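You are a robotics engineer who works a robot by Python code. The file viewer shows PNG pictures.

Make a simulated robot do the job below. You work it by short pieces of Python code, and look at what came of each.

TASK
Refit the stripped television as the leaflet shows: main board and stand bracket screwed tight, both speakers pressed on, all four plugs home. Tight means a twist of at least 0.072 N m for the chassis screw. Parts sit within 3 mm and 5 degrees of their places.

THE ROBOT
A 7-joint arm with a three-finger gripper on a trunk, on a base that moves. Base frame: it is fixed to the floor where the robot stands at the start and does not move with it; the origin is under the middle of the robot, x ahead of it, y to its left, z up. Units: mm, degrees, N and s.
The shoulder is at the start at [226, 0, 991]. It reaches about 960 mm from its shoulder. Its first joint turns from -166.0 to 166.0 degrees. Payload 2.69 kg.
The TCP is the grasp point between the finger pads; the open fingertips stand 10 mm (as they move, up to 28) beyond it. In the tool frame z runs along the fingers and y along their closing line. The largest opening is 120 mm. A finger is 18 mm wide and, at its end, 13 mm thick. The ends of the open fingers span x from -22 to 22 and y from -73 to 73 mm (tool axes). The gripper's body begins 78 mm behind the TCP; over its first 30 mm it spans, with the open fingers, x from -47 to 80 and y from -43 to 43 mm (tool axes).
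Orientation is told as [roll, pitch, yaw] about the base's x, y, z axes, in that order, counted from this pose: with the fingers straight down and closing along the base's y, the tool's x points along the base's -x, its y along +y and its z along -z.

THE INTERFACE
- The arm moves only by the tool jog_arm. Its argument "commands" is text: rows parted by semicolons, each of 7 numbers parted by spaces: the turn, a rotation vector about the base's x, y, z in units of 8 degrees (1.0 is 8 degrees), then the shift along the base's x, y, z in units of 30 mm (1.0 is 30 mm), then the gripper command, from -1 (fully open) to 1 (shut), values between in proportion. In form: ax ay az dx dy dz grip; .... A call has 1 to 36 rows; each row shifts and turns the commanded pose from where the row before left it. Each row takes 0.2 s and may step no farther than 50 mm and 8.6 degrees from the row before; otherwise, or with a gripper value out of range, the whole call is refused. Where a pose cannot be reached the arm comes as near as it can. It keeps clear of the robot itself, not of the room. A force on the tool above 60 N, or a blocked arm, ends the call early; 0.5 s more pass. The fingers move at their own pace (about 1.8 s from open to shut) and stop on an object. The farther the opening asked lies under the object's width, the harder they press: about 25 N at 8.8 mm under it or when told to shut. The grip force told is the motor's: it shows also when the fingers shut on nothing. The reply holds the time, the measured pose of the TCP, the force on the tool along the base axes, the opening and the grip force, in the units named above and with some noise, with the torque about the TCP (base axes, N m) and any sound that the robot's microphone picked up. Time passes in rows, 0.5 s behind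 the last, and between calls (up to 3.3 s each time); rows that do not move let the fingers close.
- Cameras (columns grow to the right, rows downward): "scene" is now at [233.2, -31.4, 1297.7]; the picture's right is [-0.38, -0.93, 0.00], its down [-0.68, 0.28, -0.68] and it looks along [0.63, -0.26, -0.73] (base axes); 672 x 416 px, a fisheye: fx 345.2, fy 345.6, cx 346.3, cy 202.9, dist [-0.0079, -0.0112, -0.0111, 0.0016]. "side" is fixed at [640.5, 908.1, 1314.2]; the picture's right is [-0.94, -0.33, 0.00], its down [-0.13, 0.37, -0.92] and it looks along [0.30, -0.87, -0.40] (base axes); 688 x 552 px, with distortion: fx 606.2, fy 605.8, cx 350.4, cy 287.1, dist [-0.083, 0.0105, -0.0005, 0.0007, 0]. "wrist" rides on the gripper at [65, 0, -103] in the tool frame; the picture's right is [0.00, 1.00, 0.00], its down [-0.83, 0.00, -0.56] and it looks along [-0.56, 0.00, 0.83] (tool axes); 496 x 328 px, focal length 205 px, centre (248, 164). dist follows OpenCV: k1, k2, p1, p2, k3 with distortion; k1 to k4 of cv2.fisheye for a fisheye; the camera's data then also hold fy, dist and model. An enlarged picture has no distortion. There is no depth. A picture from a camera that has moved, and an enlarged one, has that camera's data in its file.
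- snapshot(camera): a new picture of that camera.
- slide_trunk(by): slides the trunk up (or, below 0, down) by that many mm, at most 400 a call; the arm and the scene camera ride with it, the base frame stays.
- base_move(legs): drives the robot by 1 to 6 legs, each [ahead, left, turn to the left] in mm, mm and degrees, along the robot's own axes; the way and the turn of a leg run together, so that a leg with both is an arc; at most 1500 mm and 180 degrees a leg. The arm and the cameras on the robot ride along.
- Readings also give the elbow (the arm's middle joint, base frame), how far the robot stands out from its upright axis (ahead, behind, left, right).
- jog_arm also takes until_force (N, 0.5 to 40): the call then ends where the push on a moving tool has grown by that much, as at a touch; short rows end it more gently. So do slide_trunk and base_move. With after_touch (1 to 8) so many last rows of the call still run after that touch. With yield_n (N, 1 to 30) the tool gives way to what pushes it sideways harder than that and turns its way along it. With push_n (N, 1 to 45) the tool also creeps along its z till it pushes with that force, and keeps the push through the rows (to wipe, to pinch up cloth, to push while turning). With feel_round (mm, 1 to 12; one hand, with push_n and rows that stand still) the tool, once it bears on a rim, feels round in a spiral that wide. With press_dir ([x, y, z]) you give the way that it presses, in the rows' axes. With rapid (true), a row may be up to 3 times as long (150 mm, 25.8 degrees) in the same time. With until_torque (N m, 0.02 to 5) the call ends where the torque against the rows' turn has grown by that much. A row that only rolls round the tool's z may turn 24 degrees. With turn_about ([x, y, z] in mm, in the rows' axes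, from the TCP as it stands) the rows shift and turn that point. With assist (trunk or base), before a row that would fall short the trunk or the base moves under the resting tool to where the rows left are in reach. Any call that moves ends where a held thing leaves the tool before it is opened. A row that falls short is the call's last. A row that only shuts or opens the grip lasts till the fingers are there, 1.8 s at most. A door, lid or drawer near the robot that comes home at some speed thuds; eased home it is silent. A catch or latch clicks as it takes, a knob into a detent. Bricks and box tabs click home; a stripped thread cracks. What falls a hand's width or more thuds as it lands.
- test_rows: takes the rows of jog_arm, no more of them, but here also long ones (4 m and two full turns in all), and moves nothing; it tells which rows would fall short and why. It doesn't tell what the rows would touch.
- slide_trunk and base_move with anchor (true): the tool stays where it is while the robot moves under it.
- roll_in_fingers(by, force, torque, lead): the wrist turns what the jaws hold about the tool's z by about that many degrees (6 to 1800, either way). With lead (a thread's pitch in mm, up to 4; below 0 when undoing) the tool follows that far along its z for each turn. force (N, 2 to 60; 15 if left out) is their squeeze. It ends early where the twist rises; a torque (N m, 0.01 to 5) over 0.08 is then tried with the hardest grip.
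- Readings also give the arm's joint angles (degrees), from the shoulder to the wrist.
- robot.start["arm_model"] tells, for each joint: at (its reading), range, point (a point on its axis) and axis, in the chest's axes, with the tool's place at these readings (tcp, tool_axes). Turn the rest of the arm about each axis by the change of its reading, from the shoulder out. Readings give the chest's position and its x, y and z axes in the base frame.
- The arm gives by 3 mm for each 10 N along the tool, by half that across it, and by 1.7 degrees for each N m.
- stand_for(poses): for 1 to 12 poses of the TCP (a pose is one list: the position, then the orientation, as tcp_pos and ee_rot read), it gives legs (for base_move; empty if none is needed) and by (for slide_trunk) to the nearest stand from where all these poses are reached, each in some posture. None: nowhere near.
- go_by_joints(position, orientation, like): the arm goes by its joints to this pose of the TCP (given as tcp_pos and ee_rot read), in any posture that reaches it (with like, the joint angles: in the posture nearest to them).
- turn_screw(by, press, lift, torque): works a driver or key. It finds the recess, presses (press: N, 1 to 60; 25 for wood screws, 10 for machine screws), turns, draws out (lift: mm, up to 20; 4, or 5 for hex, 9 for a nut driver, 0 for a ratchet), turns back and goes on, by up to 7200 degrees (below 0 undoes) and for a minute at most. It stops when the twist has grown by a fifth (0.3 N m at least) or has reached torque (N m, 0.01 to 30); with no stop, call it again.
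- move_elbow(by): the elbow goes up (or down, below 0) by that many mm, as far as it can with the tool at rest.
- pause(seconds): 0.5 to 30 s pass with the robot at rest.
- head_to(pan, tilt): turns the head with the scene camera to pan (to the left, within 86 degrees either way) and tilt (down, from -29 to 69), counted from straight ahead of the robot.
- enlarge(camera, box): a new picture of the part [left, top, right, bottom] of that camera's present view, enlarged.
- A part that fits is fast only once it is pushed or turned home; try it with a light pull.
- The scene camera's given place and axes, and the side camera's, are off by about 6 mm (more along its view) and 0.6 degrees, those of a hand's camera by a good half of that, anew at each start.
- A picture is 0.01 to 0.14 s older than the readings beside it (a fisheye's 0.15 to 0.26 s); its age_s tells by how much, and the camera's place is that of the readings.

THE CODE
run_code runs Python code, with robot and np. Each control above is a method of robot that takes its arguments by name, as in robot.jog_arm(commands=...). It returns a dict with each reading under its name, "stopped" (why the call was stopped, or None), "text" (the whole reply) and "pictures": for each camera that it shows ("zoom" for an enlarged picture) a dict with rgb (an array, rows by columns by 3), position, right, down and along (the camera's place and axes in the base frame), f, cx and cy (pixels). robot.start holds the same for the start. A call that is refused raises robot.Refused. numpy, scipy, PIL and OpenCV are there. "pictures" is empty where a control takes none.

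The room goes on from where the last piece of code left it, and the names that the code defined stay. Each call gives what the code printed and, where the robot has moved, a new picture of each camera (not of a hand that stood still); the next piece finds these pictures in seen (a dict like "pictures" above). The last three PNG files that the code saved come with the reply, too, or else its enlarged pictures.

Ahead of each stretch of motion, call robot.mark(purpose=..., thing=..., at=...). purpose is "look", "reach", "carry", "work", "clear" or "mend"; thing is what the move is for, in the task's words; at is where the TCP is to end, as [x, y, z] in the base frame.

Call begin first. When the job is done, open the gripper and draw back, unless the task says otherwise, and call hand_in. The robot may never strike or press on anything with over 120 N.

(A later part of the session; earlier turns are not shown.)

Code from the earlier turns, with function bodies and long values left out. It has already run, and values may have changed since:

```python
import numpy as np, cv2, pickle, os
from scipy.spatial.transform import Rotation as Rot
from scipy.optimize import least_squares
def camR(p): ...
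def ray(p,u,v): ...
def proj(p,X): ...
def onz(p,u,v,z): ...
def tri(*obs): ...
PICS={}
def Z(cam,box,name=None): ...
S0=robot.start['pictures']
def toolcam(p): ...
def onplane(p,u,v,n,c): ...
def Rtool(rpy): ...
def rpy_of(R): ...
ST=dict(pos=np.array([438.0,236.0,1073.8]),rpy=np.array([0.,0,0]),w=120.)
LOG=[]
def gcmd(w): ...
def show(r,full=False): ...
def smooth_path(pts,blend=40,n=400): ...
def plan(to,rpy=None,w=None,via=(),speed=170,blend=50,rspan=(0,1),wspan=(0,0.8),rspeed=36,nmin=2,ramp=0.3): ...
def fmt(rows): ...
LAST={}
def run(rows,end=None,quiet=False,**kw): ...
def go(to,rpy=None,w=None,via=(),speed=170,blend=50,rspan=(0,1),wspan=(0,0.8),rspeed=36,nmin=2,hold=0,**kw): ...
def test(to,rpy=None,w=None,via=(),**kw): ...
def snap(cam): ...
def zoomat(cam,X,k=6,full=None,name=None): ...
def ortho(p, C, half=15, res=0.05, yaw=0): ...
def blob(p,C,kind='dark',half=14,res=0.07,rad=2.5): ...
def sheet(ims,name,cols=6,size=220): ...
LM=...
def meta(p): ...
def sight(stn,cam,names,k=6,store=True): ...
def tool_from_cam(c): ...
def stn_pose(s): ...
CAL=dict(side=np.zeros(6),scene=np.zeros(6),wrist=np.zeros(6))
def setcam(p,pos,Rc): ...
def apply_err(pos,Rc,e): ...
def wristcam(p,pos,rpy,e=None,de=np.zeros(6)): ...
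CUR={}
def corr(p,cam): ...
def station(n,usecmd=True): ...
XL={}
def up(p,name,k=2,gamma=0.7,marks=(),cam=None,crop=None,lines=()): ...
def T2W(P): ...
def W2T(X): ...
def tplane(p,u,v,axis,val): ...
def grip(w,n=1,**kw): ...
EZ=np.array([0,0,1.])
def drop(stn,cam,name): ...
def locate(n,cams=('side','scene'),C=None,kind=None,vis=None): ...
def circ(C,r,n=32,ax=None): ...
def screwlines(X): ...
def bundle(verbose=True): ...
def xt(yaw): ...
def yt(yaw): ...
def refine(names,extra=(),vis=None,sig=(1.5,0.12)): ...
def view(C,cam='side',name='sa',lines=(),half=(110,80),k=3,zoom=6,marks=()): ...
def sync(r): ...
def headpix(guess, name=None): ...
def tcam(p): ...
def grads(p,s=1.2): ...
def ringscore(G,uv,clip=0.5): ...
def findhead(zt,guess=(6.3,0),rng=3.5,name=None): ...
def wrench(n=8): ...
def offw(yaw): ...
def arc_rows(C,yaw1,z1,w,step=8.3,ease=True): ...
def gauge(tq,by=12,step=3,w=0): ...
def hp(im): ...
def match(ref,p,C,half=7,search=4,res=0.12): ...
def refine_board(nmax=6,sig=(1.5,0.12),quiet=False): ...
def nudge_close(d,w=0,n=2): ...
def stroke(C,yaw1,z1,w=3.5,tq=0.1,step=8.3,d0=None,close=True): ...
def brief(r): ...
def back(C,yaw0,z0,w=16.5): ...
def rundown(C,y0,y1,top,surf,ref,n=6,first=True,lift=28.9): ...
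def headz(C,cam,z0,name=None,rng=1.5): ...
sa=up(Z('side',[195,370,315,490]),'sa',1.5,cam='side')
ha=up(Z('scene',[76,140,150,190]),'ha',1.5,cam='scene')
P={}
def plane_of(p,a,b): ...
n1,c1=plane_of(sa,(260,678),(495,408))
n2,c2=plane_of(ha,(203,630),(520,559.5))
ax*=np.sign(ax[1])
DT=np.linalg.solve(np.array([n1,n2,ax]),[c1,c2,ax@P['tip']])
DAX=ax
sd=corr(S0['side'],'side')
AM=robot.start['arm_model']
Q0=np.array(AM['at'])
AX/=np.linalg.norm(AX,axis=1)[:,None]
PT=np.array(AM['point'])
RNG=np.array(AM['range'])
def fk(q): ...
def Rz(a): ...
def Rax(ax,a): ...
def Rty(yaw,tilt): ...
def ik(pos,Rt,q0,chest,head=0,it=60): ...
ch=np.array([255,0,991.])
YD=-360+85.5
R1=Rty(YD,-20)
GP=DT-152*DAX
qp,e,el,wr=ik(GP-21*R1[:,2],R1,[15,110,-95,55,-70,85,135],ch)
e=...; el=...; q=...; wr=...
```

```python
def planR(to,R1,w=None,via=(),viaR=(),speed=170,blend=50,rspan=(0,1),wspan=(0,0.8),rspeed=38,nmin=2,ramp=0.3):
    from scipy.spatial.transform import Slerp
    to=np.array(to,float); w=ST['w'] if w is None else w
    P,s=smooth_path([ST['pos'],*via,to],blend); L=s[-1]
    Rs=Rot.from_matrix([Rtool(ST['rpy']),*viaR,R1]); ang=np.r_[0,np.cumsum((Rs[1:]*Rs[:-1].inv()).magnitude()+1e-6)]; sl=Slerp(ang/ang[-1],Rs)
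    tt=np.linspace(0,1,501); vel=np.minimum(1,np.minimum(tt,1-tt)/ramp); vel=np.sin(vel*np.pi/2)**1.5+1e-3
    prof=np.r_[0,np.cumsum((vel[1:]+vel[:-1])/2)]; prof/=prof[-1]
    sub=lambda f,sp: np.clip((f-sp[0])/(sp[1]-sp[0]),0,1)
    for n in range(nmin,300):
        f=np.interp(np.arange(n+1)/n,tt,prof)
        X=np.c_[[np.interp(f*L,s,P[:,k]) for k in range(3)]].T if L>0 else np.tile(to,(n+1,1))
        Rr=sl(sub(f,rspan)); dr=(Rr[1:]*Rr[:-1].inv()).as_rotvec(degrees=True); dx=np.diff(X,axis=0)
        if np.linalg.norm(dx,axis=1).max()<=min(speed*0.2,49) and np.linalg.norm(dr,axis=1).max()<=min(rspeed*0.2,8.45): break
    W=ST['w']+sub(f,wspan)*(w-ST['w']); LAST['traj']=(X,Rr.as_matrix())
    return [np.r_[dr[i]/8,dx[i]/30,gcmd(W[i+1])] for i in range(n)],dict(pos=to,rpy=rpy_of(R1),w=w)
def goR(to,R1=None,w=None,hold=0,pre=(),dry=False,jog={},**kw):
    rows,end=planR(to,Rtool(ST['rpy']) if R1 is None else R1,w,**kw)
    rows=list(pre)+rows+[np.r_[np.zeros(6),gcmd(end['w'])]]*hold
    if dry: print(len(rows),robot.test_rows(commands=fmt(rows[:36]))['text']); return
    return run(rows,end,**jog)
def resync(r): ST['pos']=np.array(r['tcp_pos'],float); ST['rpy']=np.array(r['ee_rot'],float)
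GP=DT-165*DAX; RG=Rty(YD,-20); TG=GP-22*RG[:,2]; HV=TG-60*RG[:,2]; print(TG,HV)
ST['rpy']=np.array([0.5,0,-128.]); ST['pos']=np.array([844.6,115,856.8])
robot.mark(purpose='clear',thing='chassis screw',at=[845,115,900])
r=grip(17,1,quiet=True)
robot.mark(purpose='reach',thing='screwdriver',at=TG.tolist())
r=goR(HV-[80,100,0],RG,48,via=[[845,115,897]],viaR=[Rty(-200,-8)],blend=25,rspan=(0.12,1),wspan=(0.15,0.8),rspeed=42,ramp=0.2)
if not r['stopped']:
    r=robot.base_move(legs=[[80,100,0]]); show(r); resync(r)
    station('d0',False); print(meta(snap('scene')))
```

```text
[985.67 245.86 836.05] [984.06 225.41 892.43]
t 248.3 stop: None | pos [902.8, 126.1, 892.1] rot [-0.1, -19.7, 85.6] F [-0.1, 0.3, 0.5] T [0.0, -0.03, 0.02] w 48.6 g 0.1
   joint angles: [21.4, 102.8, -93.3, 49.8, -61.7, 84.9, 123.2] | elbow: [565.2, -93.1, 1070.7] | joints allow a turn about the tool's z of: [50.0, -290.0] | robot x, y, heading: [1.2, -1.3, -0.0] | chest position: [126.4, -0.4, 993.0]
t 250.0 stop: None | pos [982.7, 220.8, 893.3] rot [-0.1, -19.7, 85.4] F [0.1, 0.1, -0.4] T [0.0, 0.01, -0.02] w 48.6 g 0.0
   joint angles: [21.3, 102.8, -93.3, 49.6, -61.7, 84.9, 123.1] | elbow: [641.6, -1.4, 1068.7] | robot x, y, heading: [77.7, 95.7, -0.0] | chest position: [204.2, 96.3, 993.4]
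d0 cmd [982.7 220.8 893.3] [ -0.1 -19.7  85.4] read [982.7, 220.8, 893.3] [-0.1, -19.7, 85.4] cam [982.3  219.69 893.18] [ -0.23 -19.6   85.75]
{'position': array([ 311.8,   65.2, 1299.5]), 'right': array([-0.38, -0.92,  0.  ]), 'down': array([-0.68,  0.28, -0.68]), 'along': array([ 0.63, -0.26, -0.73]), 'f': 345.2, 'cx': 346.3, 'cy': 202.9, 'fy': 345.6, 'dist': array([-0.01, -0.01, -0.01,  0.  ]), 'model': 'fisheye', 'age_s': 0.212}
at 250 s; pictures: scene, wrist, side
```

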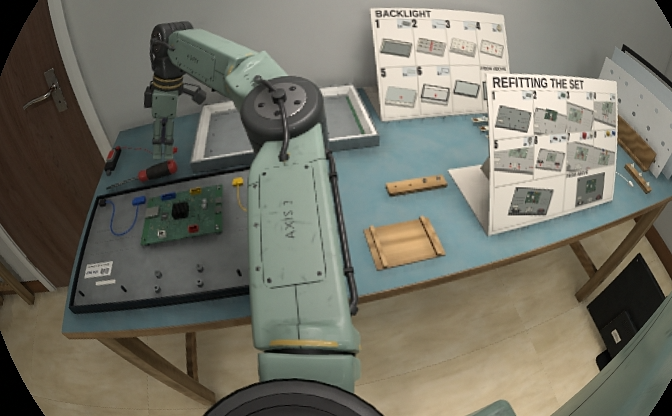

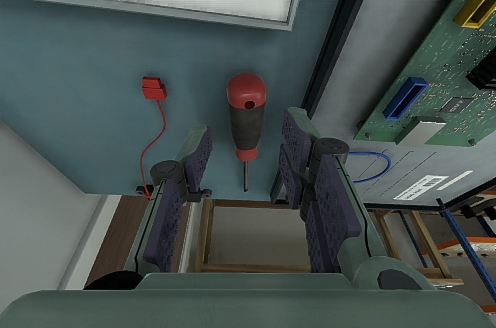

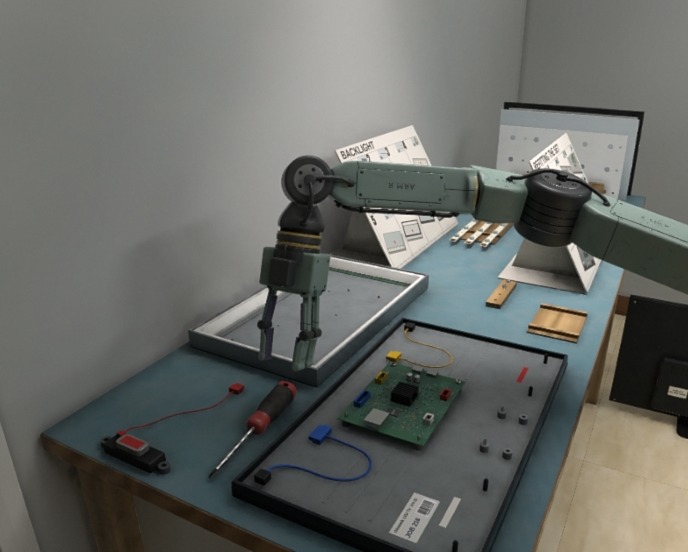

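```python
SCE=np.zeros(6)
def corr(p,cam):
    if cam=='wrist': return wristcam(p,CUR['pos'],CUR['rpy'],None,CUR.get('de',np.zeros(6)))
    pos,Rc=apply_err(np.array(p['position'],float),camR(p),CAL[cam])
    if cam=='scene': pos=pos+SCE[:3]; Rc=Rc@Rot.from_rotvec(SCE[3:],degrees=True).as_matrix().T
    return setcam(p,pos,Rc)
def reg_scene(names,sig=(2,2,1.5,0.05,0.05,0.2),vis=None):
    SCE[:]=0; full=corr(snap('scene'),'scene'); ob=[]
    for n in names:
        C,kind=LM[n]; p=zoomat('scene',C,6,full); pc=corr(p,'scene')
        X,d,v=blob(pc,C,kind,half={'dark':12}.get(kind,42),res=0.07 if kind=='dark' else 0.15); ob.append((meta(p),proj(pc,X),np.array(C)))
        if vis is not None: vis.append(v)
    def res(x):
        SCE[:]=x; out=[]
        for p,uv,C in ob:
            q=corr(p,'scene'); c=camR(q)@(C-q['position']); out.append((c[:2]-(uv-[p['cx'],p['cy']])/p['f']*c[2])/0.1)
        return np.r_[np.concatenate(out),x/sig]
    s=least_squares(res,np.zeros(6),loss='soft_l1',f_scale=2); SCE[:]=s.x; print('scene reg',s.x,'res',s.fun[:-6]*0.1)
reg_scene(['K1','K2','WHT'])
refine_board(); print('GP in tool',W2T(GP))
up(Z('wrist',[150,60,350,205]),'wa',1.5,cam='wrist',lines=[[DT,DT-209*DAX]],marks=[P['hole']])
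VIS=[]
for n in ['B1','B2']:
    zt=headz(XL[n],'side',832.6)[0]; print(n,zt)
    for cam in ['side','scene']:
        Cc=np.r_[XL[n][:2],zt]; p=corr(zoomat(cam,Cc,6,corr(snap(cam),cam)),cam); im,_=ortho(p,Cc,6,0.04); VIS.append((255*(im/255.)**0.6).astype(np.uint8))
sheet(VIS,'sheet.png',cols=4,size=300)
```

```text
scene reg [-0.58  0.01  0.82  0.01  0.   -0.07] res [ 0.05  0.06 -0.06 -0.09  0.01  0.03]
refined 1 pos [982.82 219.16 892.45] de [ 0.32 -1.09 -0.79 -0.   -0.01  0.01] rms 0.0
GP in tool [-6.45 -0.54 84.15]
B1 832.5
B2 832.4
at 250 s; pictures: wa.png, sheet.png
```

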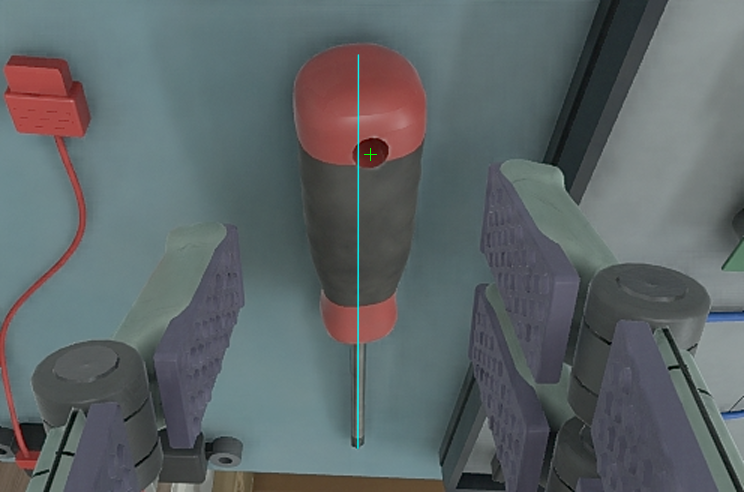

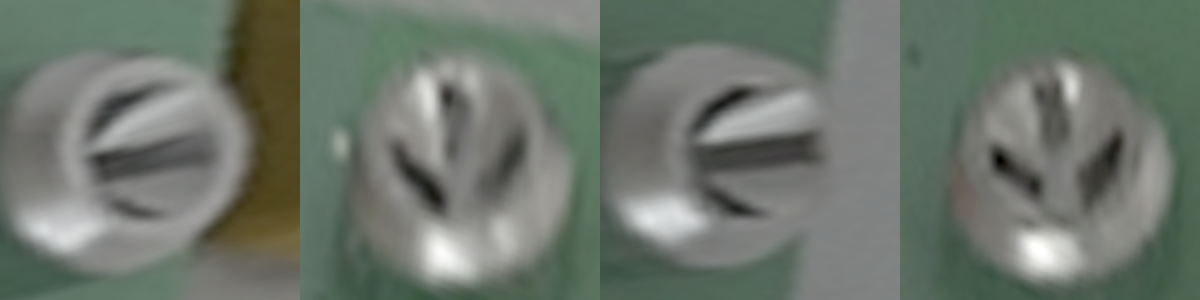

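```python
ST['pos']=T2W([0,0,0]); ST['rpy']=CUR['rpy'].copy()
r=goR(TG,RG,44,via=[TG-28*RG[:,2]],speed=70,blend=15,hold=1)
station('d1',False); print('GP in tool',W2T(GP))
if not r['stopped'] and np.linalg.norm(r['wrist_force'])<4:
    r=grip(0,3); station('d1',False); DRV_PICK=dict(pos=CUR['pos'].copy(),rpy=CUR['rpy'].copy())
    print('tip in tool',W2T(DT),'axis',W2T(DT+DAX)-W2T(DT))
sa=up(Z('side',[195,370,315,490]),'sa',1.2,cam='side',lines=[[DT,DT-100*DAX]])
view(DT,'wrist','wa',half=(120,100),k=3);
```

```text
t 251.8 stop: None | pos [984.7, 246.5, 837.7] rot [-0.1, -19.7, 85.4] F [0.1, -0.6, -0.3] T [0.0, -0.02, 0.02] w 45.0 g 0.0
   joint angles: [19.3, 98.7, -95.4, 51.2, -63.8, 79.7, 124.6] | elbow: [652.1, 11.1, 1042.8] | joints allow a turn about the tool's z of: [50.0, -300.0] | robot x, y, heading: [78.0, 96.1, -0.0] | chest position: [204.5, 96.7, 993.4]
d1 cmd [985.67 245.86 836.05] [  0.  -20.   85.5] read [984.7, 246.5, 837.7] [-0.1, -19.7, 85.4] cam [984.72 248.68 836.5 ] [ -0.11 -19.67  85.56]
GP in tool [ 1.78 -1.05 22.44]
t 253.2 stop: None | pos [984.8, 246.4, 837.4] rot [0.1, -20.2, 85.3] F [-0.7, 0.5, -0.3] T [-0.01, -0.01, 0.0] w 33.9 g 24.2
   mean force: [-0.34, 0.2, 0.04] | joint angles: [19.3, 98.5, -95.2, 50.8, -63.5, 79.8, 124.4] | elbow: [656.5, 11.5, 1042.4] | joints allow a turn about the tool's z of: [50.0, -300.0] | robot x, y, heading: [78.0, 96.1, -0.0] | chest position: [204.5, 96.7, 993.4]
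d1 cmd [985.67 245.86 836.05] [  0.  -20.   85.5] read [984.8, 246.4, 837.4] [0.1, -20.2, 85.3] cam [985.54 247.93 835.39] [  0.1  -20.15  85.65]
tip in tool [-149.58   -0.72   88.53] axis [-0.91 -0.    0.4 ]
at 253 s; pictures: scene, wrist, side, sa.png, wa.png
```

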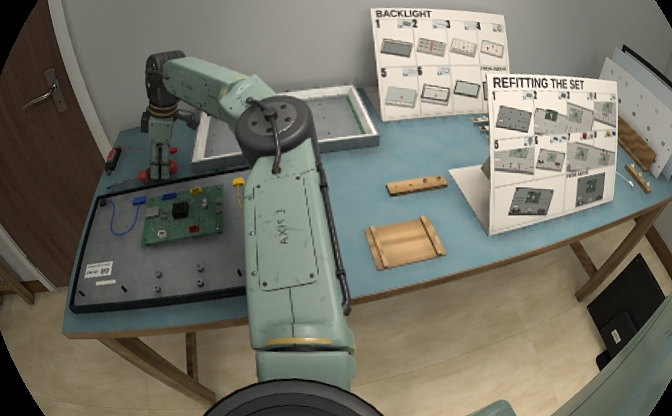

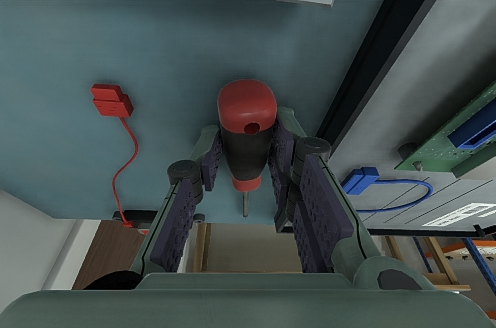

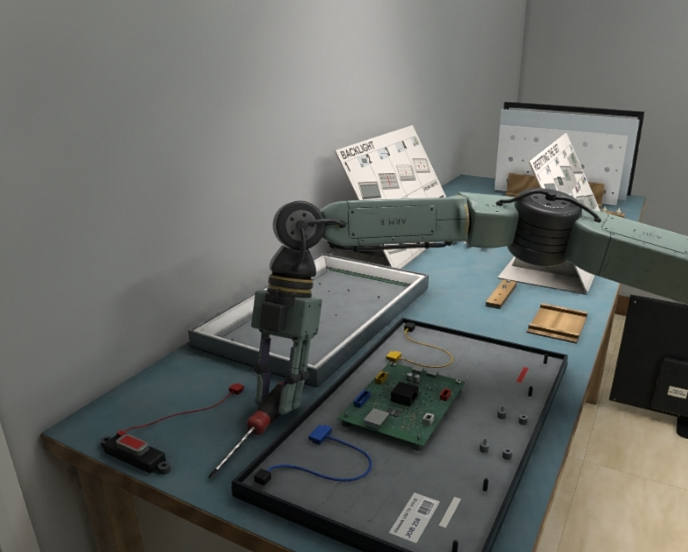

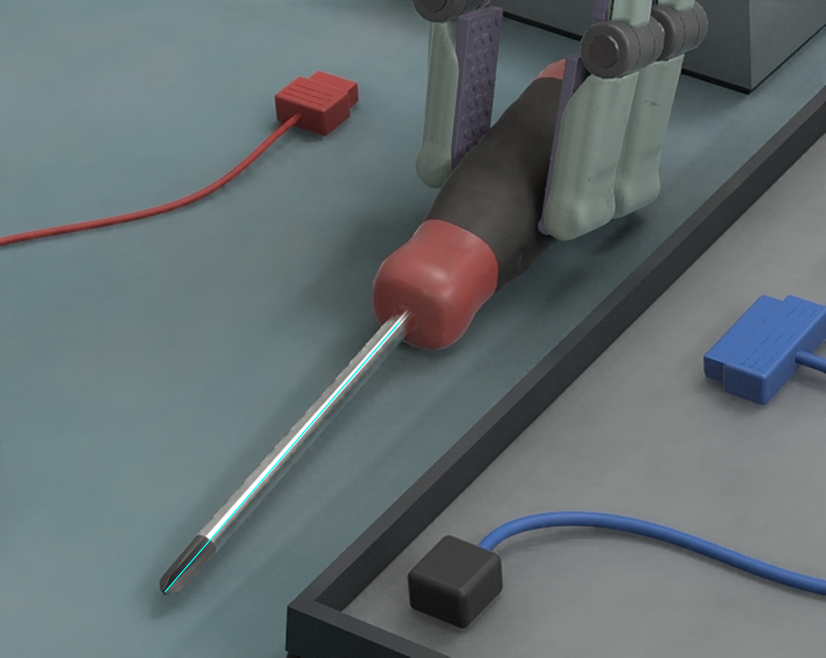

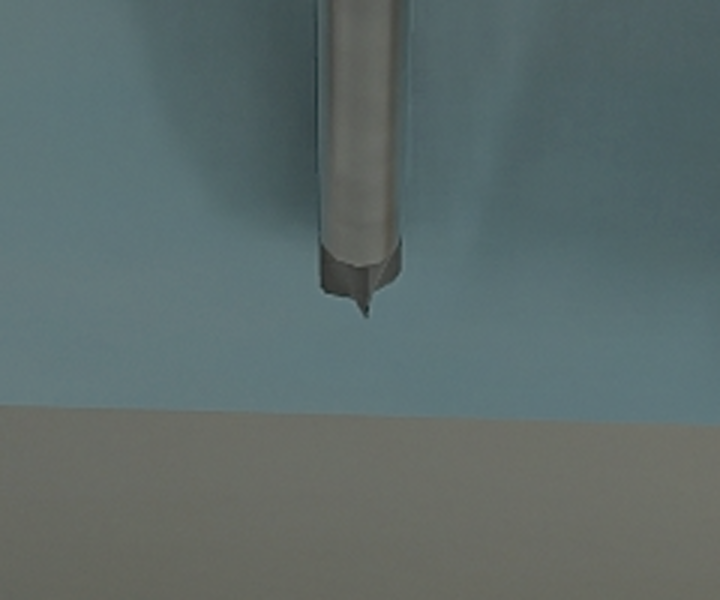

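```python
TIPT=W2T(DT); AXT=W2T(DT+DAX)-W2T(DT); AXT/=np.linalg.norm(AXT)
def Rdrv(hd):
    f=np.array([0,0,1.])-AXT*AXT[2]; f/=np.linalg.norm(f)
    A=np.c_[AXT,f,np.cross(AXT,f)]; h=np.array([np.cos(np.radians(hd)),np.sin(np.radians(hd)),0]); B=np.c_[-EZ,h,np.cross(-EZ,h)]
    return B@A.T
def sim(pt=None,every=3,q=None,ch=None,head=None):
    X,Rs=LAST['traj']; q=np.array(LOG[-1]['joint angles']) if q is None else q; ch=np.array(LOG[-1]['chest position']) if ch is None else ch
    head=LOG[-1]['robot x, y, heading'][2] if head is None else head
    for i,(x,R) in enumerate(zip(X,Rs)):
        q,e,el,wr=ik(x,R,q,ch,head)
        if i%every==0 or i==len(X)-1: print(i,'q',q.round(0),'e',round(e,1),'el',el.round(0),'wr',wr.round(0),'tcp',x.round(0),'' if pt is None else (x+R@pt).round(0))
    return q
HT=832.45
R2=Rdrv(84); T2=np.r_[XL['B1'][:2],HT+10]-R2@TIPT; p0=ST['pos']
kw=dict(via=[p0+[0,-10,110],T2+[0,0,45]],viaR=[Rot.from_rotvec(Rot.from_matrix(Rdrv(70)@RG.T).as_rotvec()*0.5).as_matrix()@RG],blend=[60,30],rspan=(0.12,0.92),rspeed=42,ramp=0.18)
goR(T2,R2,dry=True,**kw); sim(TIPT);
```

```text
32 every row is in reach
0 q [ 19.  98. -95.  50. -64.  80. 124.] e 0.0 el [ 652.   11. 1043.] wr [ 979.  166. 1057.] tcp [986. 246. 836.] [1000.  416.  804.]
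3 q [ 19.  99. -95.  50. -63.  81. 124.] e 0.0 el [ 652.   12. 1048.] wr [ 979.  165. 1068.] tcp [986. 245. 847.] [1000.  415.  815.]
6 q [ 19. 102. -94.  49. -63.  83. 123.] e 0.2 el [ 649.   13. 1065.] wr [ 976.  162. 1103.] tcp [986. 242. 881.] [997. 412. 849.]
9 q [ 27. 105. -90.  64. -69.  75. 109.] e 0.0 el [ 629.  -31. 1089.] wr [ 933.  160. 1137.] tcp [982. 235. 920.] [951. 400. 873.]
12 q [ 37. 107. -86.  79. -74.  67.  93.] e 0.0 el [ 600.  -82. 1100.] wr [ 882.  137. 1156.] tcp [969. 220. 953.] [905. 365. 883.]
15 q [ 48. 104. -80.  91. -78.  59.  74.] e 0.0 el [ 564. -136. 1089.] wr [ 834.   95. 1156.] tcp [947. 198. 978.] [867. 315. 877.]
18 q [ 56.  97. -74.  98. -76.  55.  46.] e 0.1 el [ 532. -179. 1048.] wr [ 804.   38. 1147.] tcp [923. 174. 997.] [841. 259. 870.]
21 q [ 59.  88. -66.  98. -69.  59.  13.] e 0.2 el [ 515. -197.  993.] wr [ 795.  -22. 1140.] tcp [ 899.  150. 1017.] [831. 205. 867.]
24 q [ 59.  81. -58.  93. -60.  70. -18.] e 0.1 el [ 517. -193.  955.] wr [ 804.  -73. 1141.] tcp [ 875.  126. 1037.] [835. 159. 871.]
27 q [ 56.  78. -52.  85. -53.  84. -45.] e 0.0 el [ 529. -182.  942.] wr [ 823. -112. 1142.] tcp [ 850.  101. 1047.] [847. 122. 874.]
30 q [ 56.  75. -53.  86. -54.  85. -49.] e 0.1 el [ 525. -182.  923.] wr [ 824. -115. 1114.] tcp [ 847.   99. 1019.] [849. 119. 847.]
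32 q [ 56.  75. -54.  86. -54.  85. -49.] e 0.0 el [ 524. -182.  920.] wr [ 825. -115. 1110.] tcp [ 847.   99. 1015.] [849. 119. 842.]
at 253 s; pictures: scene, wrist, side
```

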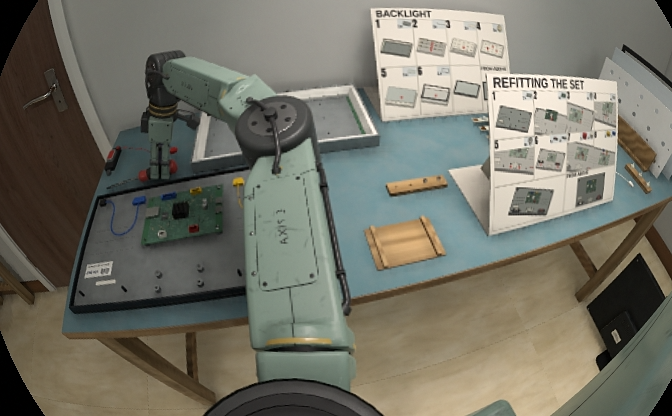

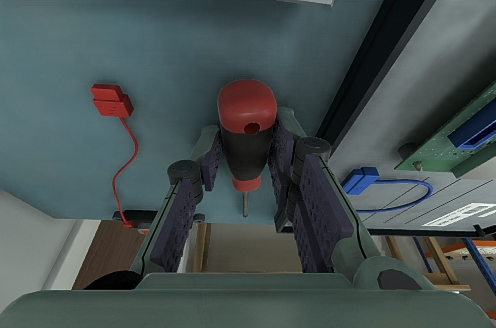

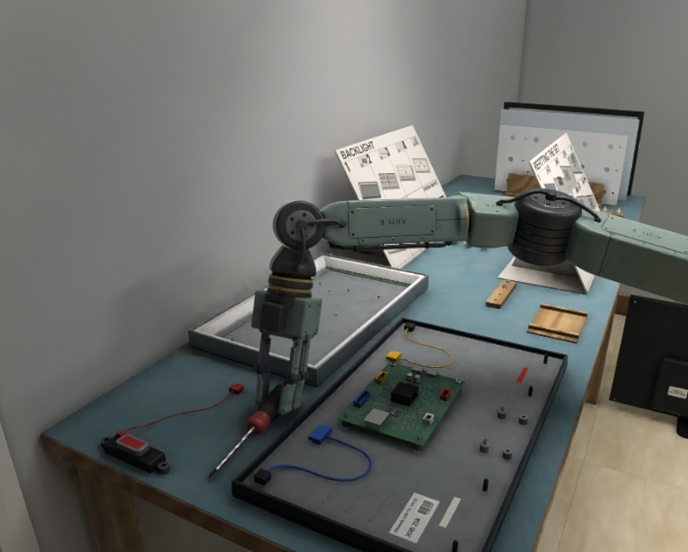

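```python
def simpath(poses,q,ch):
    for x,R in poses: q,e,el,wr=ik(x,R,q,ch)
    return q.round(1),el.round(0)
ch0=np.array([125.6,0,991.])
print(simpath([(np.r_[XL['B2'][:2],857]-offw(y),Rtool([0,0,y])) for y in np.linspace(-72,-288,28)],np.array([33.2, 98.5, -83.3, 93.2, -80.9, 96.3, -47.1]),ch0),'real [31.4, 113.2, -97.6, 92.5, -66.9, 82.2, 166.3]')
print(simpath([(np.array([438,236,1074])*(1-f)+f*np.array([603,-171,900]),Rtool([0,0,-9*f])) for f in np.linspace(0,1,28)],Q0,ch0),'real [85.1, 102.5, -74.8, 116.9, -71.8, 97.3, -136.2]')
print(simpath([(np.array([845,115,857])*(1-f)+f*np.array([903,126,892]),Rty(-128-146.5*f,-20*f)) for f in np.linspace(0,1,28)],np.array([24.1,101.8,-91.3,68.5,-79,93,-7.5]),ch0),'real [21.4, 102.8, -93.3, 49.8, -61.7, 84.9, 123.2]')
q=np.array([56,75,-54,86,-54,85,-49.]); ch=np.array(LOG[-1]['chest position'])
for n,hds in [('B1',[84,60,40]),('B2',[40,60,84,60,40])]:
    for hd in hds:
        q,e,el,wr=ik(np.r_[XL[n][:2],HT-2]-Rdrv(hd)@TIPT,Rdrv(hd),q,ch); print(n,hd,q.round(0),el.round(0),wr.round(0))
```

```text
(array([ 31.7, 111.9, -96.2,  92.5, -68.3,  83.3, 166.3]), array([ 529., -147., 1121.])) real [31.4, 113.2, -97.6, 92.5, -66.9, 82.2, 166.3]
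(array([  78.5,   85.6,  -64.2,  116.5,  -82. ,  115. , -132.3]), array([ 328., -347.,  979.])) real [85.1, 102.5, -74.8, 116.9, -71.8, 97.3, -136.2]
(array([ 21.2, 102.3, -92.1,  49.4, -62.5,  85.4, 123.3]), array([ 566.,  -94., 1067.])) real [21.4, 102.8, -93.3, 49.8, -61.7, 84.9, 123.2]
B1 84 [ 57.  74. -54.  87. -55.  84. -50.] [ 521. -182.  913.] [ 824. -115. 1098.]
B1 60 [ 69.  72. -59. 109. -71.  64. -25.] [ 459. -216.  898.] [ 731.  -85. 1098.]
B1 40 [ 75.  76. -64. 124. -95.  53.   7.] [ 425. -237.  924.] [ 668.  -33. 1098.]
B2 40 [ 86.  75. -62. 142. -94.  55.  16.] [ 360. -252.  914.] [ 563.  -16. 1098.]
B2 60 [ 81.  70. -60. 128. -70.  62. -16.] [ 387. -239.  886.] [ 626.  -69. 1098.]
B2 84 [ 70.  70. -57. 110. -52.  79. -41.] [ 451. -216.  886.] [ 720.  -99. 1098.]
B2 60 [ 82.  71. -60. 128. -69.  61. -17.] [ 385. -241.  891.] [ 626.  -69. 1098.]
B2 40 [ 88.  78. -63. 142. -93.  52.  17.] [ 349. -257.  934.] [ 563.  -16. 1098.]
at 253 s; pictures: none, as the robot has not moved
```

```python
robot.mark(purpose='carry',thing='screwdriver',at=T2.tolist())
r=robot.slide_trunk(by=40); show(r); ST['pos']=ST['pos']+[0,0,40]
kw=dict(via=[p0+[0,-10,115],T2+[0,0,45]],viaR=kw['viaR'],blend=[50,30],rspan=(0.05,0.92),rspeed=42,ramp=0.18)
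if not r['stopped'] and r['gripper_width']>32:
    r=goR(T2,R2,hold=2,**kw)
    station('d2',False); refine_board(); reg_scene(['K1','K2','WHT'])
    tip=T2W(TIPT); print('tip',tip); L=[[tip,T2W(TIPT-100*AXT)]]
    view(tip,'wrist','wa',half=(140,110),k=3,lines=L); view(tip,'side','sa',half=(140,120),k=3,lines=L); view(tip,'scene','ha',half=(140,120),k=3,lines=L)
```

```text
t 254.3 stop: None | pos [985.4, 248.3, 876.9] rot [0.1, -20.1, 85.3] F [0.6, -0.2, -1.5] T [-0.04, 0.02, -0.01] w 33.9 g 24.8
   joint angles: [19.2, 98.7, -95.8, 50.7, -63.0, 79.7, 124.2] | elbow: [650.6, 12.1, 1086.5] | robot x, y, heading: [78.1, 96.1, -0.0] | chest position: [205.9, 97.7, 1033.4]
t 260.8 stop: None | pos [846.5, 100.0, 1015.6] rot [-0.9, 66.2, -96.9] F [-0.1, 0.6, -1.2] T [-0.03, 0.01, 0.01] w 33.9 g 24.7
   mean force: [-0.27, 0.43, -1.02] | joint angles: [57.8, 71.7, -56.7, 88.3, -55.3, 83.3, -51.7] | elbow: [513.0, -184.6, 937.2] | joints allow a turn about the tool's z of: [270.0, -130.0] | robot x, y, heading: [78.0, 96.1, -0.0] | chest position: [205.7, 97.7, 1033.4]
d2 cmd [ 846.99   98.73 1015.04] [  0.07  66.18 -95.92] read [846.5, 100.0, 1015.6] [-0.9, 66.2, -96.9] cam [ 846.42  100.96 1014.95] [ -0.44  66.36 -96.23]
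no patch
scene reg [ 0.06  0.36  0.14 -0.01  0.01 -0.01] res [ 0.07  0.04 -0.12 -0.09  0.04  0.04]
tip [847.1  121.4  842.73]
at 261 s; pictures: scene, wrist, side, wa.png, sa.png, ha.png
```

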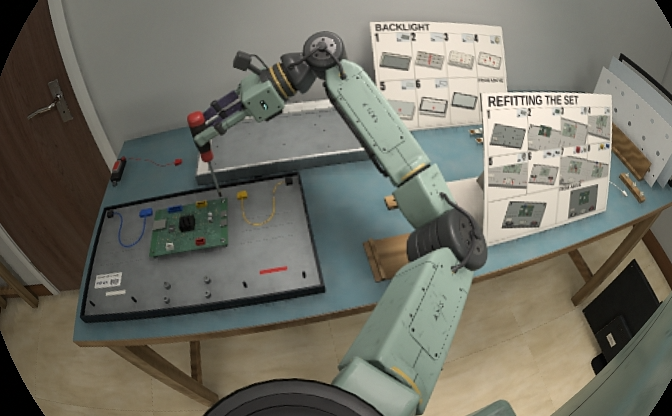

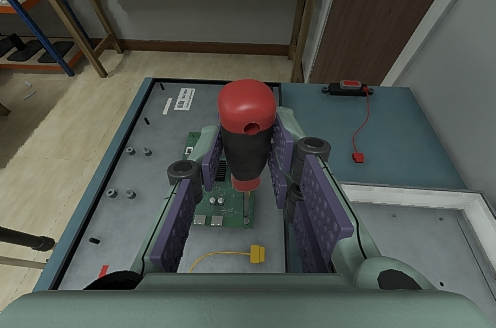

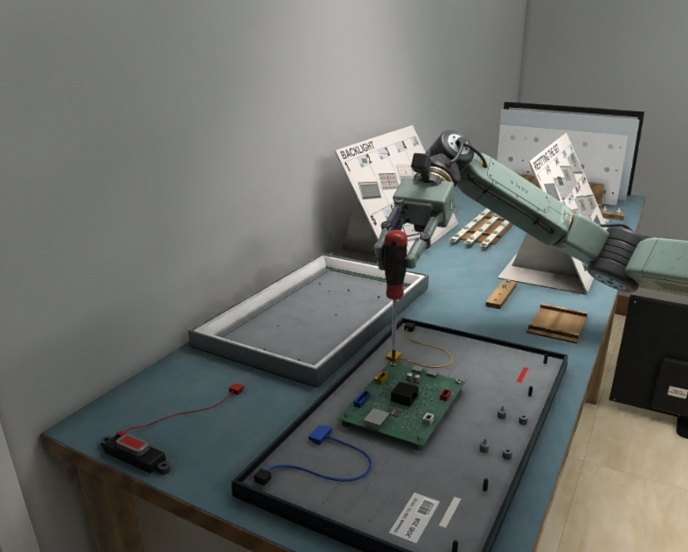

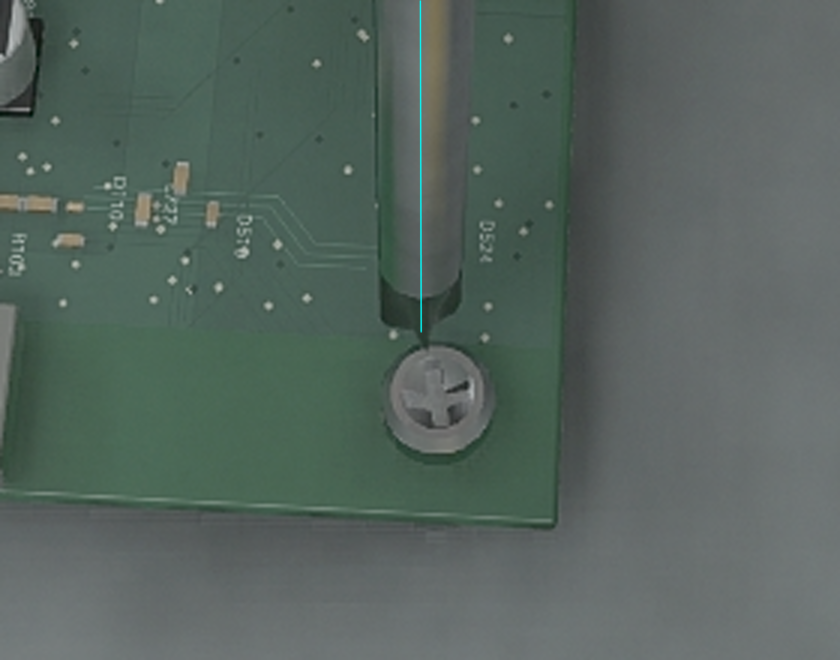

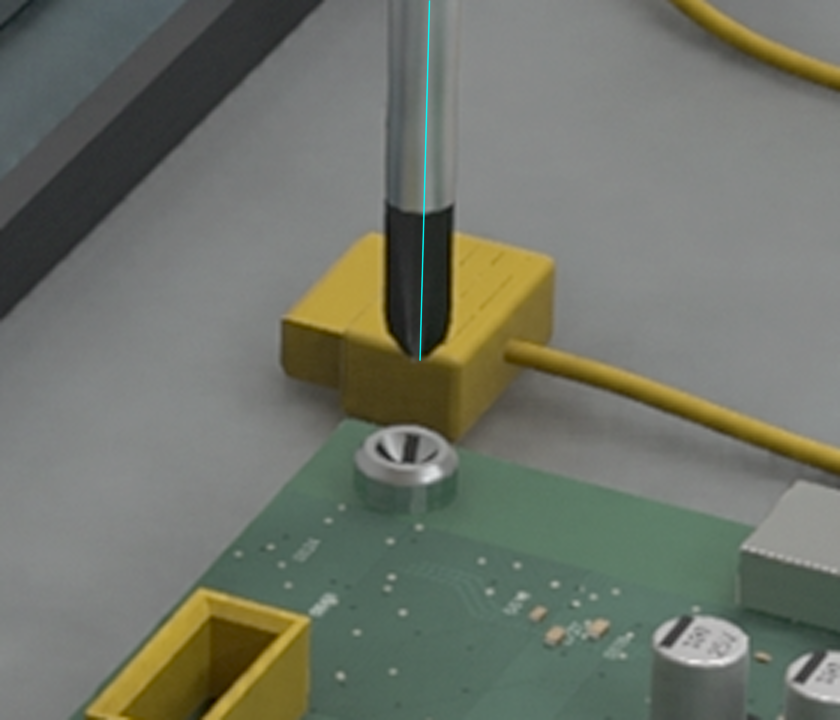

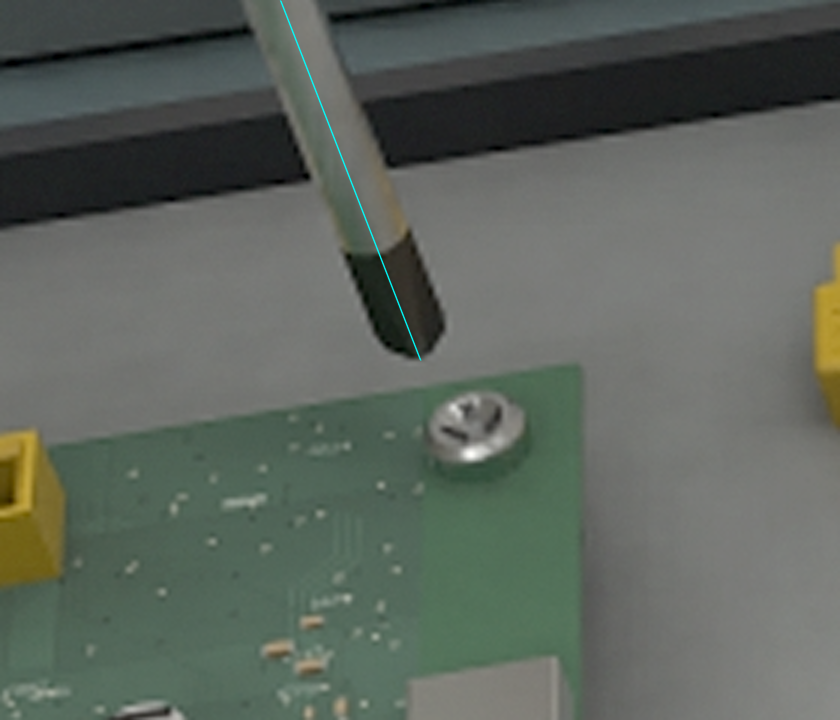

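```python
X,e=tri((PICS['sa'],418,359),(PICS['ha'],417,357)); Hc,e2=tri((PICS['sa'],408,445),(PICS['ha'],471,421)); print(X,e,Hc,e2)
robot.mark(purpose='work',thing='chassis screw',at=(T2-[0,0,13]).tolist())
d=np.r_[(Hc-X)[:2],0]; p0=ST['pos']
r=goR(p0+d+[0,0,-16],via=[p0+d+[0,0,-5]],blend=2,speed=7,jog=dict(until_force=4))
station('d2',False); tip=T2W(TIPT); print('tip',tip)
view(Hc,'side','sa',half=(80,60),k=4,lines=[[Hc,Hc+30*EZ]]); view(Hc,'scene','ha',half=(80,60),k=4,lines=[[Hc,Hc+30*EZ]]); view(tip,'wrist','wa',half=(80,60),k=4);
```

```text
[847.26 121.62 843.02] [0.05, 0.05] [848.4  119.34 832.72] [0.14, 0.14]
t 264.8 stop: stopped in row 17: the force on the tool changed by as much as was asked; the commanded pose now lies on the row's line, as far along as the tool got | pos [847.2, 97.8, 1002.0] rot [-0.8, 66.4, -96.7] F [0.9, 0.9, -0.7] T [0.11, -0.04, -0.03] w 33.9 g 24.3
   joint angles: [58.2, 70.4, -57.4, 88.2, -56.0, 83.4, -52.9] | elbow: [510.2, -183.2, 931.7] | joints allow a turn about the tool's z of: [270.0, -120.0] | robot x, y, heading: [78.0, 96.1, -0.0] | chest position: [205.6, 97.7, 1033.4] | stopped in row 17: the force on the tool changed by as much as was asked; the commanded pose now lies on the row's line, as far along as the tool got
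d2 cmd [ 847.2   97.8 1002. ] [  0.07  66.18 -95.92] read [847.2, 97.8, 1002.0] [-0.8, 66.4, -96.7] cam [ 847.94   97.34 1000.71] [ -0.31  66.41 -96.13]
tip [848.37 118.85 828.85]
at 265 s; pictures: scene, wrist, side, sa.png, ha.png, wa.png
```

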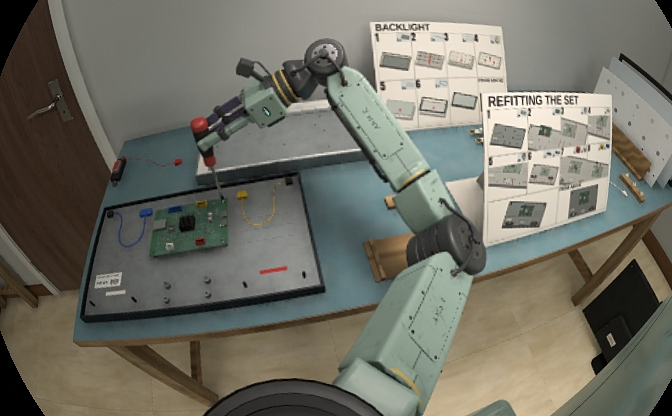

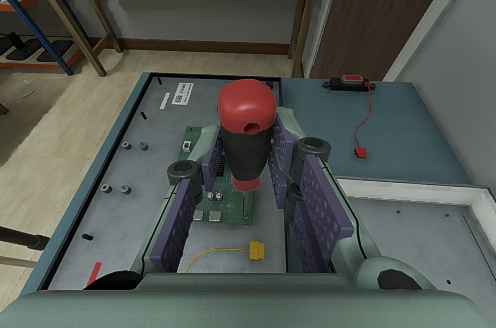

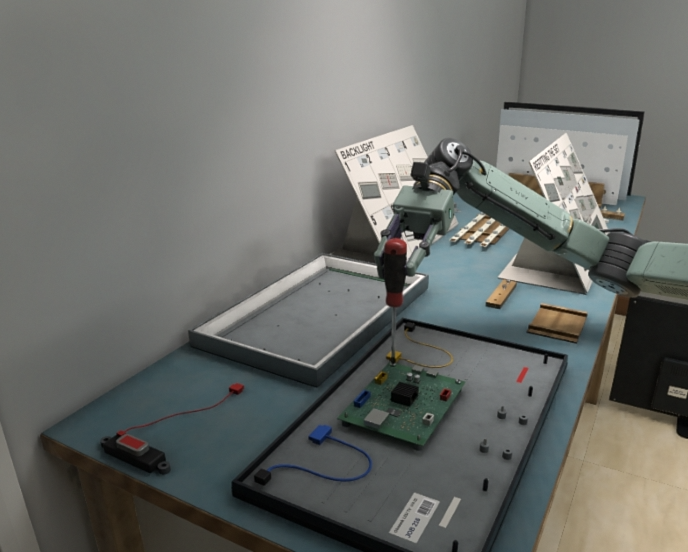

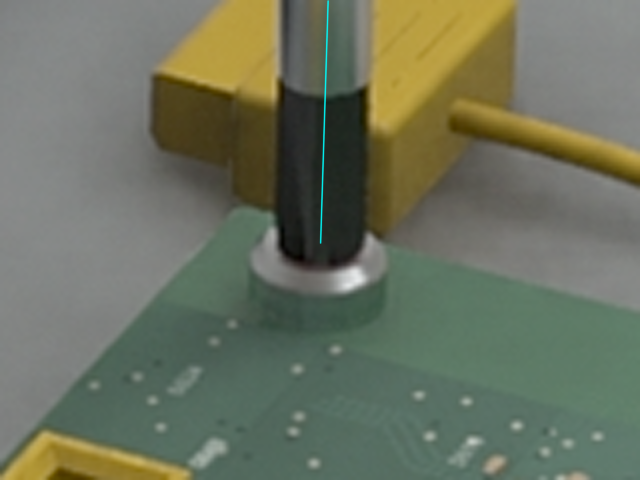

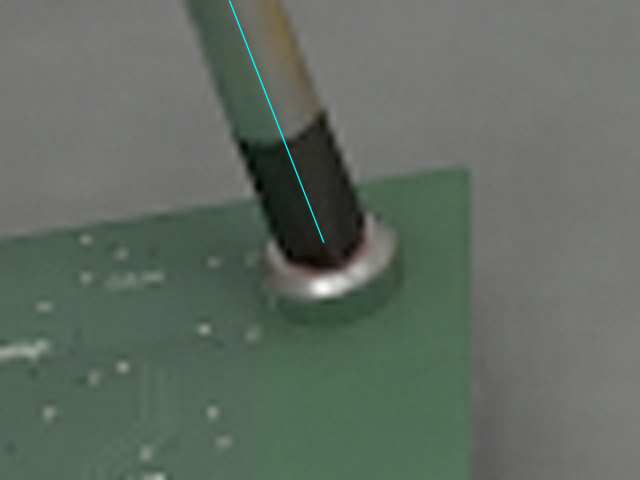

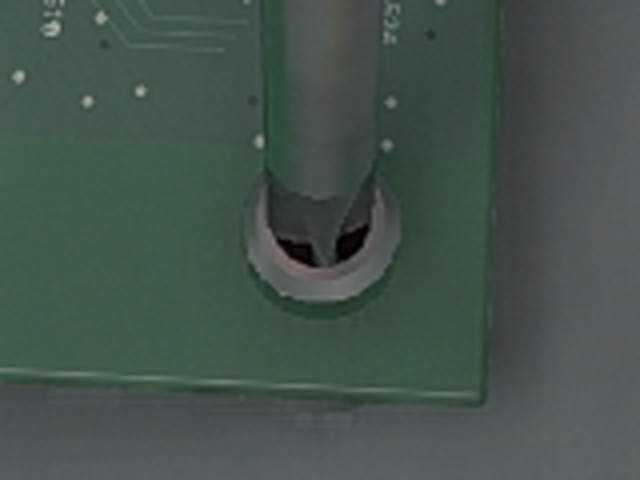

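```python
def drv_turn(by,tq,step=2.0,push=8,pre=3):
    R=Rtool(ST['rpy']); off=R@TIPT; n=int(np.ceil(by/step))
    rows=[np.r_[np.zeros(6),1]]*pre+[np.r_[0,0,-by/n/8,0,0,0,1]]*n
    R_before=Rtool(LOG[-1]['ee_rot'])
    r=robot.jog_arm(commands=fmt(rows),turn_about=off.tolist(),until_torque=tq,push_n=push,press_dir=[0,0,-1]); show(r)
    a=Rot.from_matrix(Rtool(r['ee_rot'])@R_before.T).as_rotvec(degrees=True); print('turned',a)
    resync(r); ST['w']=0; return r
r=drv_turn(40,0.14)
station('d2',False); tip=T2W(TIPT); print('tip',tip)
view(Hc,'side','sa',half=(80,60),k=4,lines=[[Hc,Hc+30*EZ]]); view(tip,'wrist','wa',half=(80,60),k=4);
```

```text
t 267.2 stop: stopped in row 10: the torque grew by the amount asked; the commanded pose is now the measured one | pos [843.8, 97.6, 1002.7] rot [-0.8, 67.1, -106.7] F [0.5, -0.3, 1.3] T [-0.04, -0.07, -0.03] w 33.9 g 24.7
   joint angles: [63.8, 68.0, -58.9, 98.0, -61.8, 74.2, -43.9] | elbow: [482.5, -195.0, 915.2] | joints allow a turn about the tool's z of: [270.0, -130.0] | robot x, y, heading: [78.1, 96.1, -0.0] | chest position: [205.4, 97.6, 1033.4] | stopped in row 10: the torque grew by the amount asked; the commanded pose is now the measured one
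turned [  0.69  -0.14 -10.  ]
d2 cmd [ 843.8   97.6 1002.7] [  -0.8   67.1 -106.7] read [843.8, 97.6, 1002.7] [-0.8, 67.1, -106.7] cam [ 842.35   97.31 1002.03] [  -0.22   67.09 -106.22]
tip [848.23 120.25 830.13]
at 267 s; pictures: scene, wrist, side, sa.png, wa.png
```

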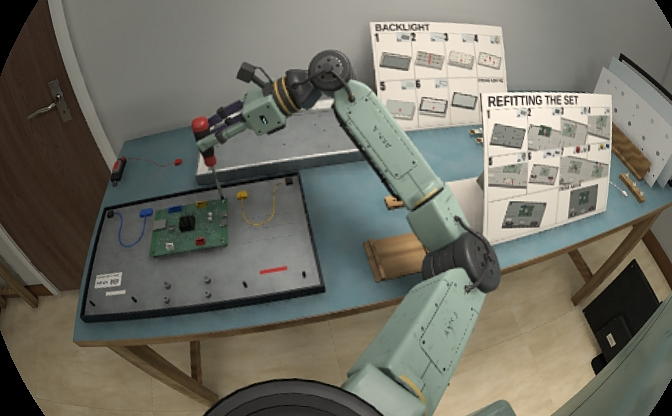

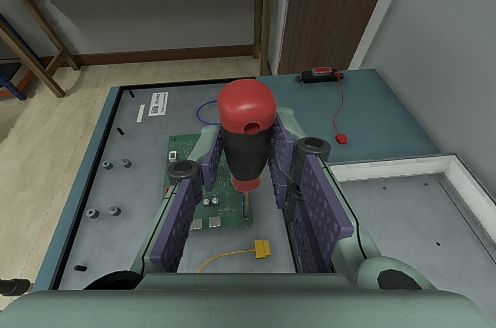

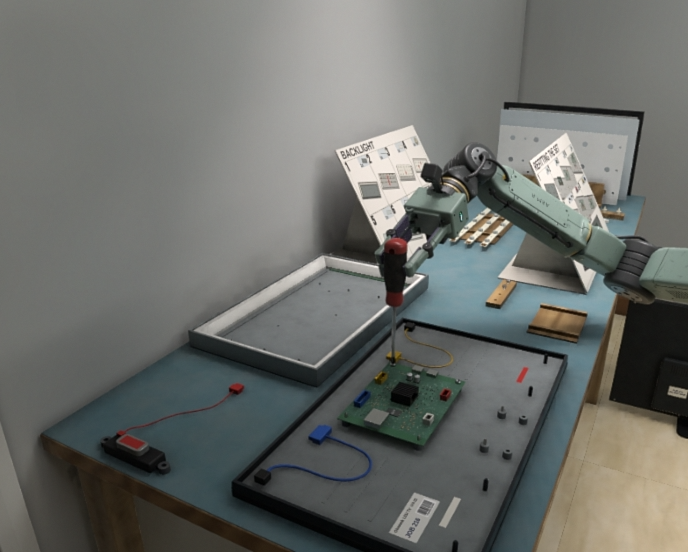

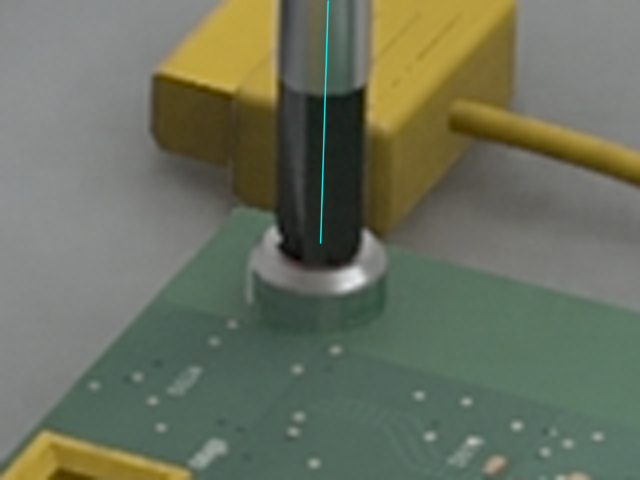

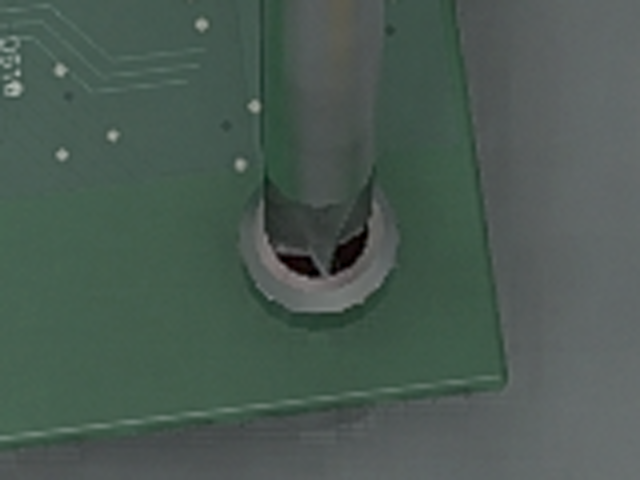

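```python
TIPT=TIPT+Rtool(ST['rpy']).T@np.array([0.1,0.2,0.3])
ST['pos']=CUR['pos'].copy(); ST['rpy']=CUR['rpy'].copy()
R2=Rdrv(84); T2=np.r_[XL['B2'][:2],HT+8]-R2@TIPT; p0=ST['pos']
robot.mark(purpose='carry',thing='screwdriver',at=T2.tolist())
r=goR(T2,R2,via=[p0+[0,0,24],T2+[0,0,13]],blend=10,speed=80,rspan=(0.2,0.85),hold=2)
station('d3',False); reg_scene(['K1','K2','WHT']); tip=T2W(TIPT); print('tip',tip); L=[[tip,T2W(TIPT-100*AXT)]]
view(tip,'wrist','wa',half=(80,70),k=4); view(tip,'side','sa',half=(80,70),k=4,lines=L); view(tip,'scene','ha',half=(80,70),k=4,lines=L);
```

```text
t 270.0 stop: None | pos [743.6, 115.0, 1010.7] rot [-0.3, 66.2, -96.1] F [0.2, 0.0, -0.5] T [0.0, -0.02, 0.03] w 33.9 g 25.1
   mean force: [0.25, 0.12, -0.98] | joint angles: [69.9, 65.0, -57.8, 110.9, -55.9, 80.5, -42.1] | elbow: [448.7, -206.4, 898.4] | joints allow a turn about the tool's z of: [230.0, -140.0] | robot x, y, heading: [78.0, 96.1, -0.0] | chest position: [205.7, 97.7, 1033.4]
d3 cmd [ 742.18  115.17 1012.74] [  0.07  66.18 -95.92] read [743.6, 115.0, 1010.7] [-0.3, 66.2, -96.1] cam [ 743.75  113.72 1011.39] [  0.22  66.14 -95.71]
scene reg [ 0.07  0.38  0.09 -0.01  0.01 -0.01] res [ 0.07  0.04 -0.12 -0.08  0.04  0.04]
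tip [745.08 135.09 838.75]
at 270 s; pictures: scene, wrist, side, wa.png, sa.png, ha.png
```

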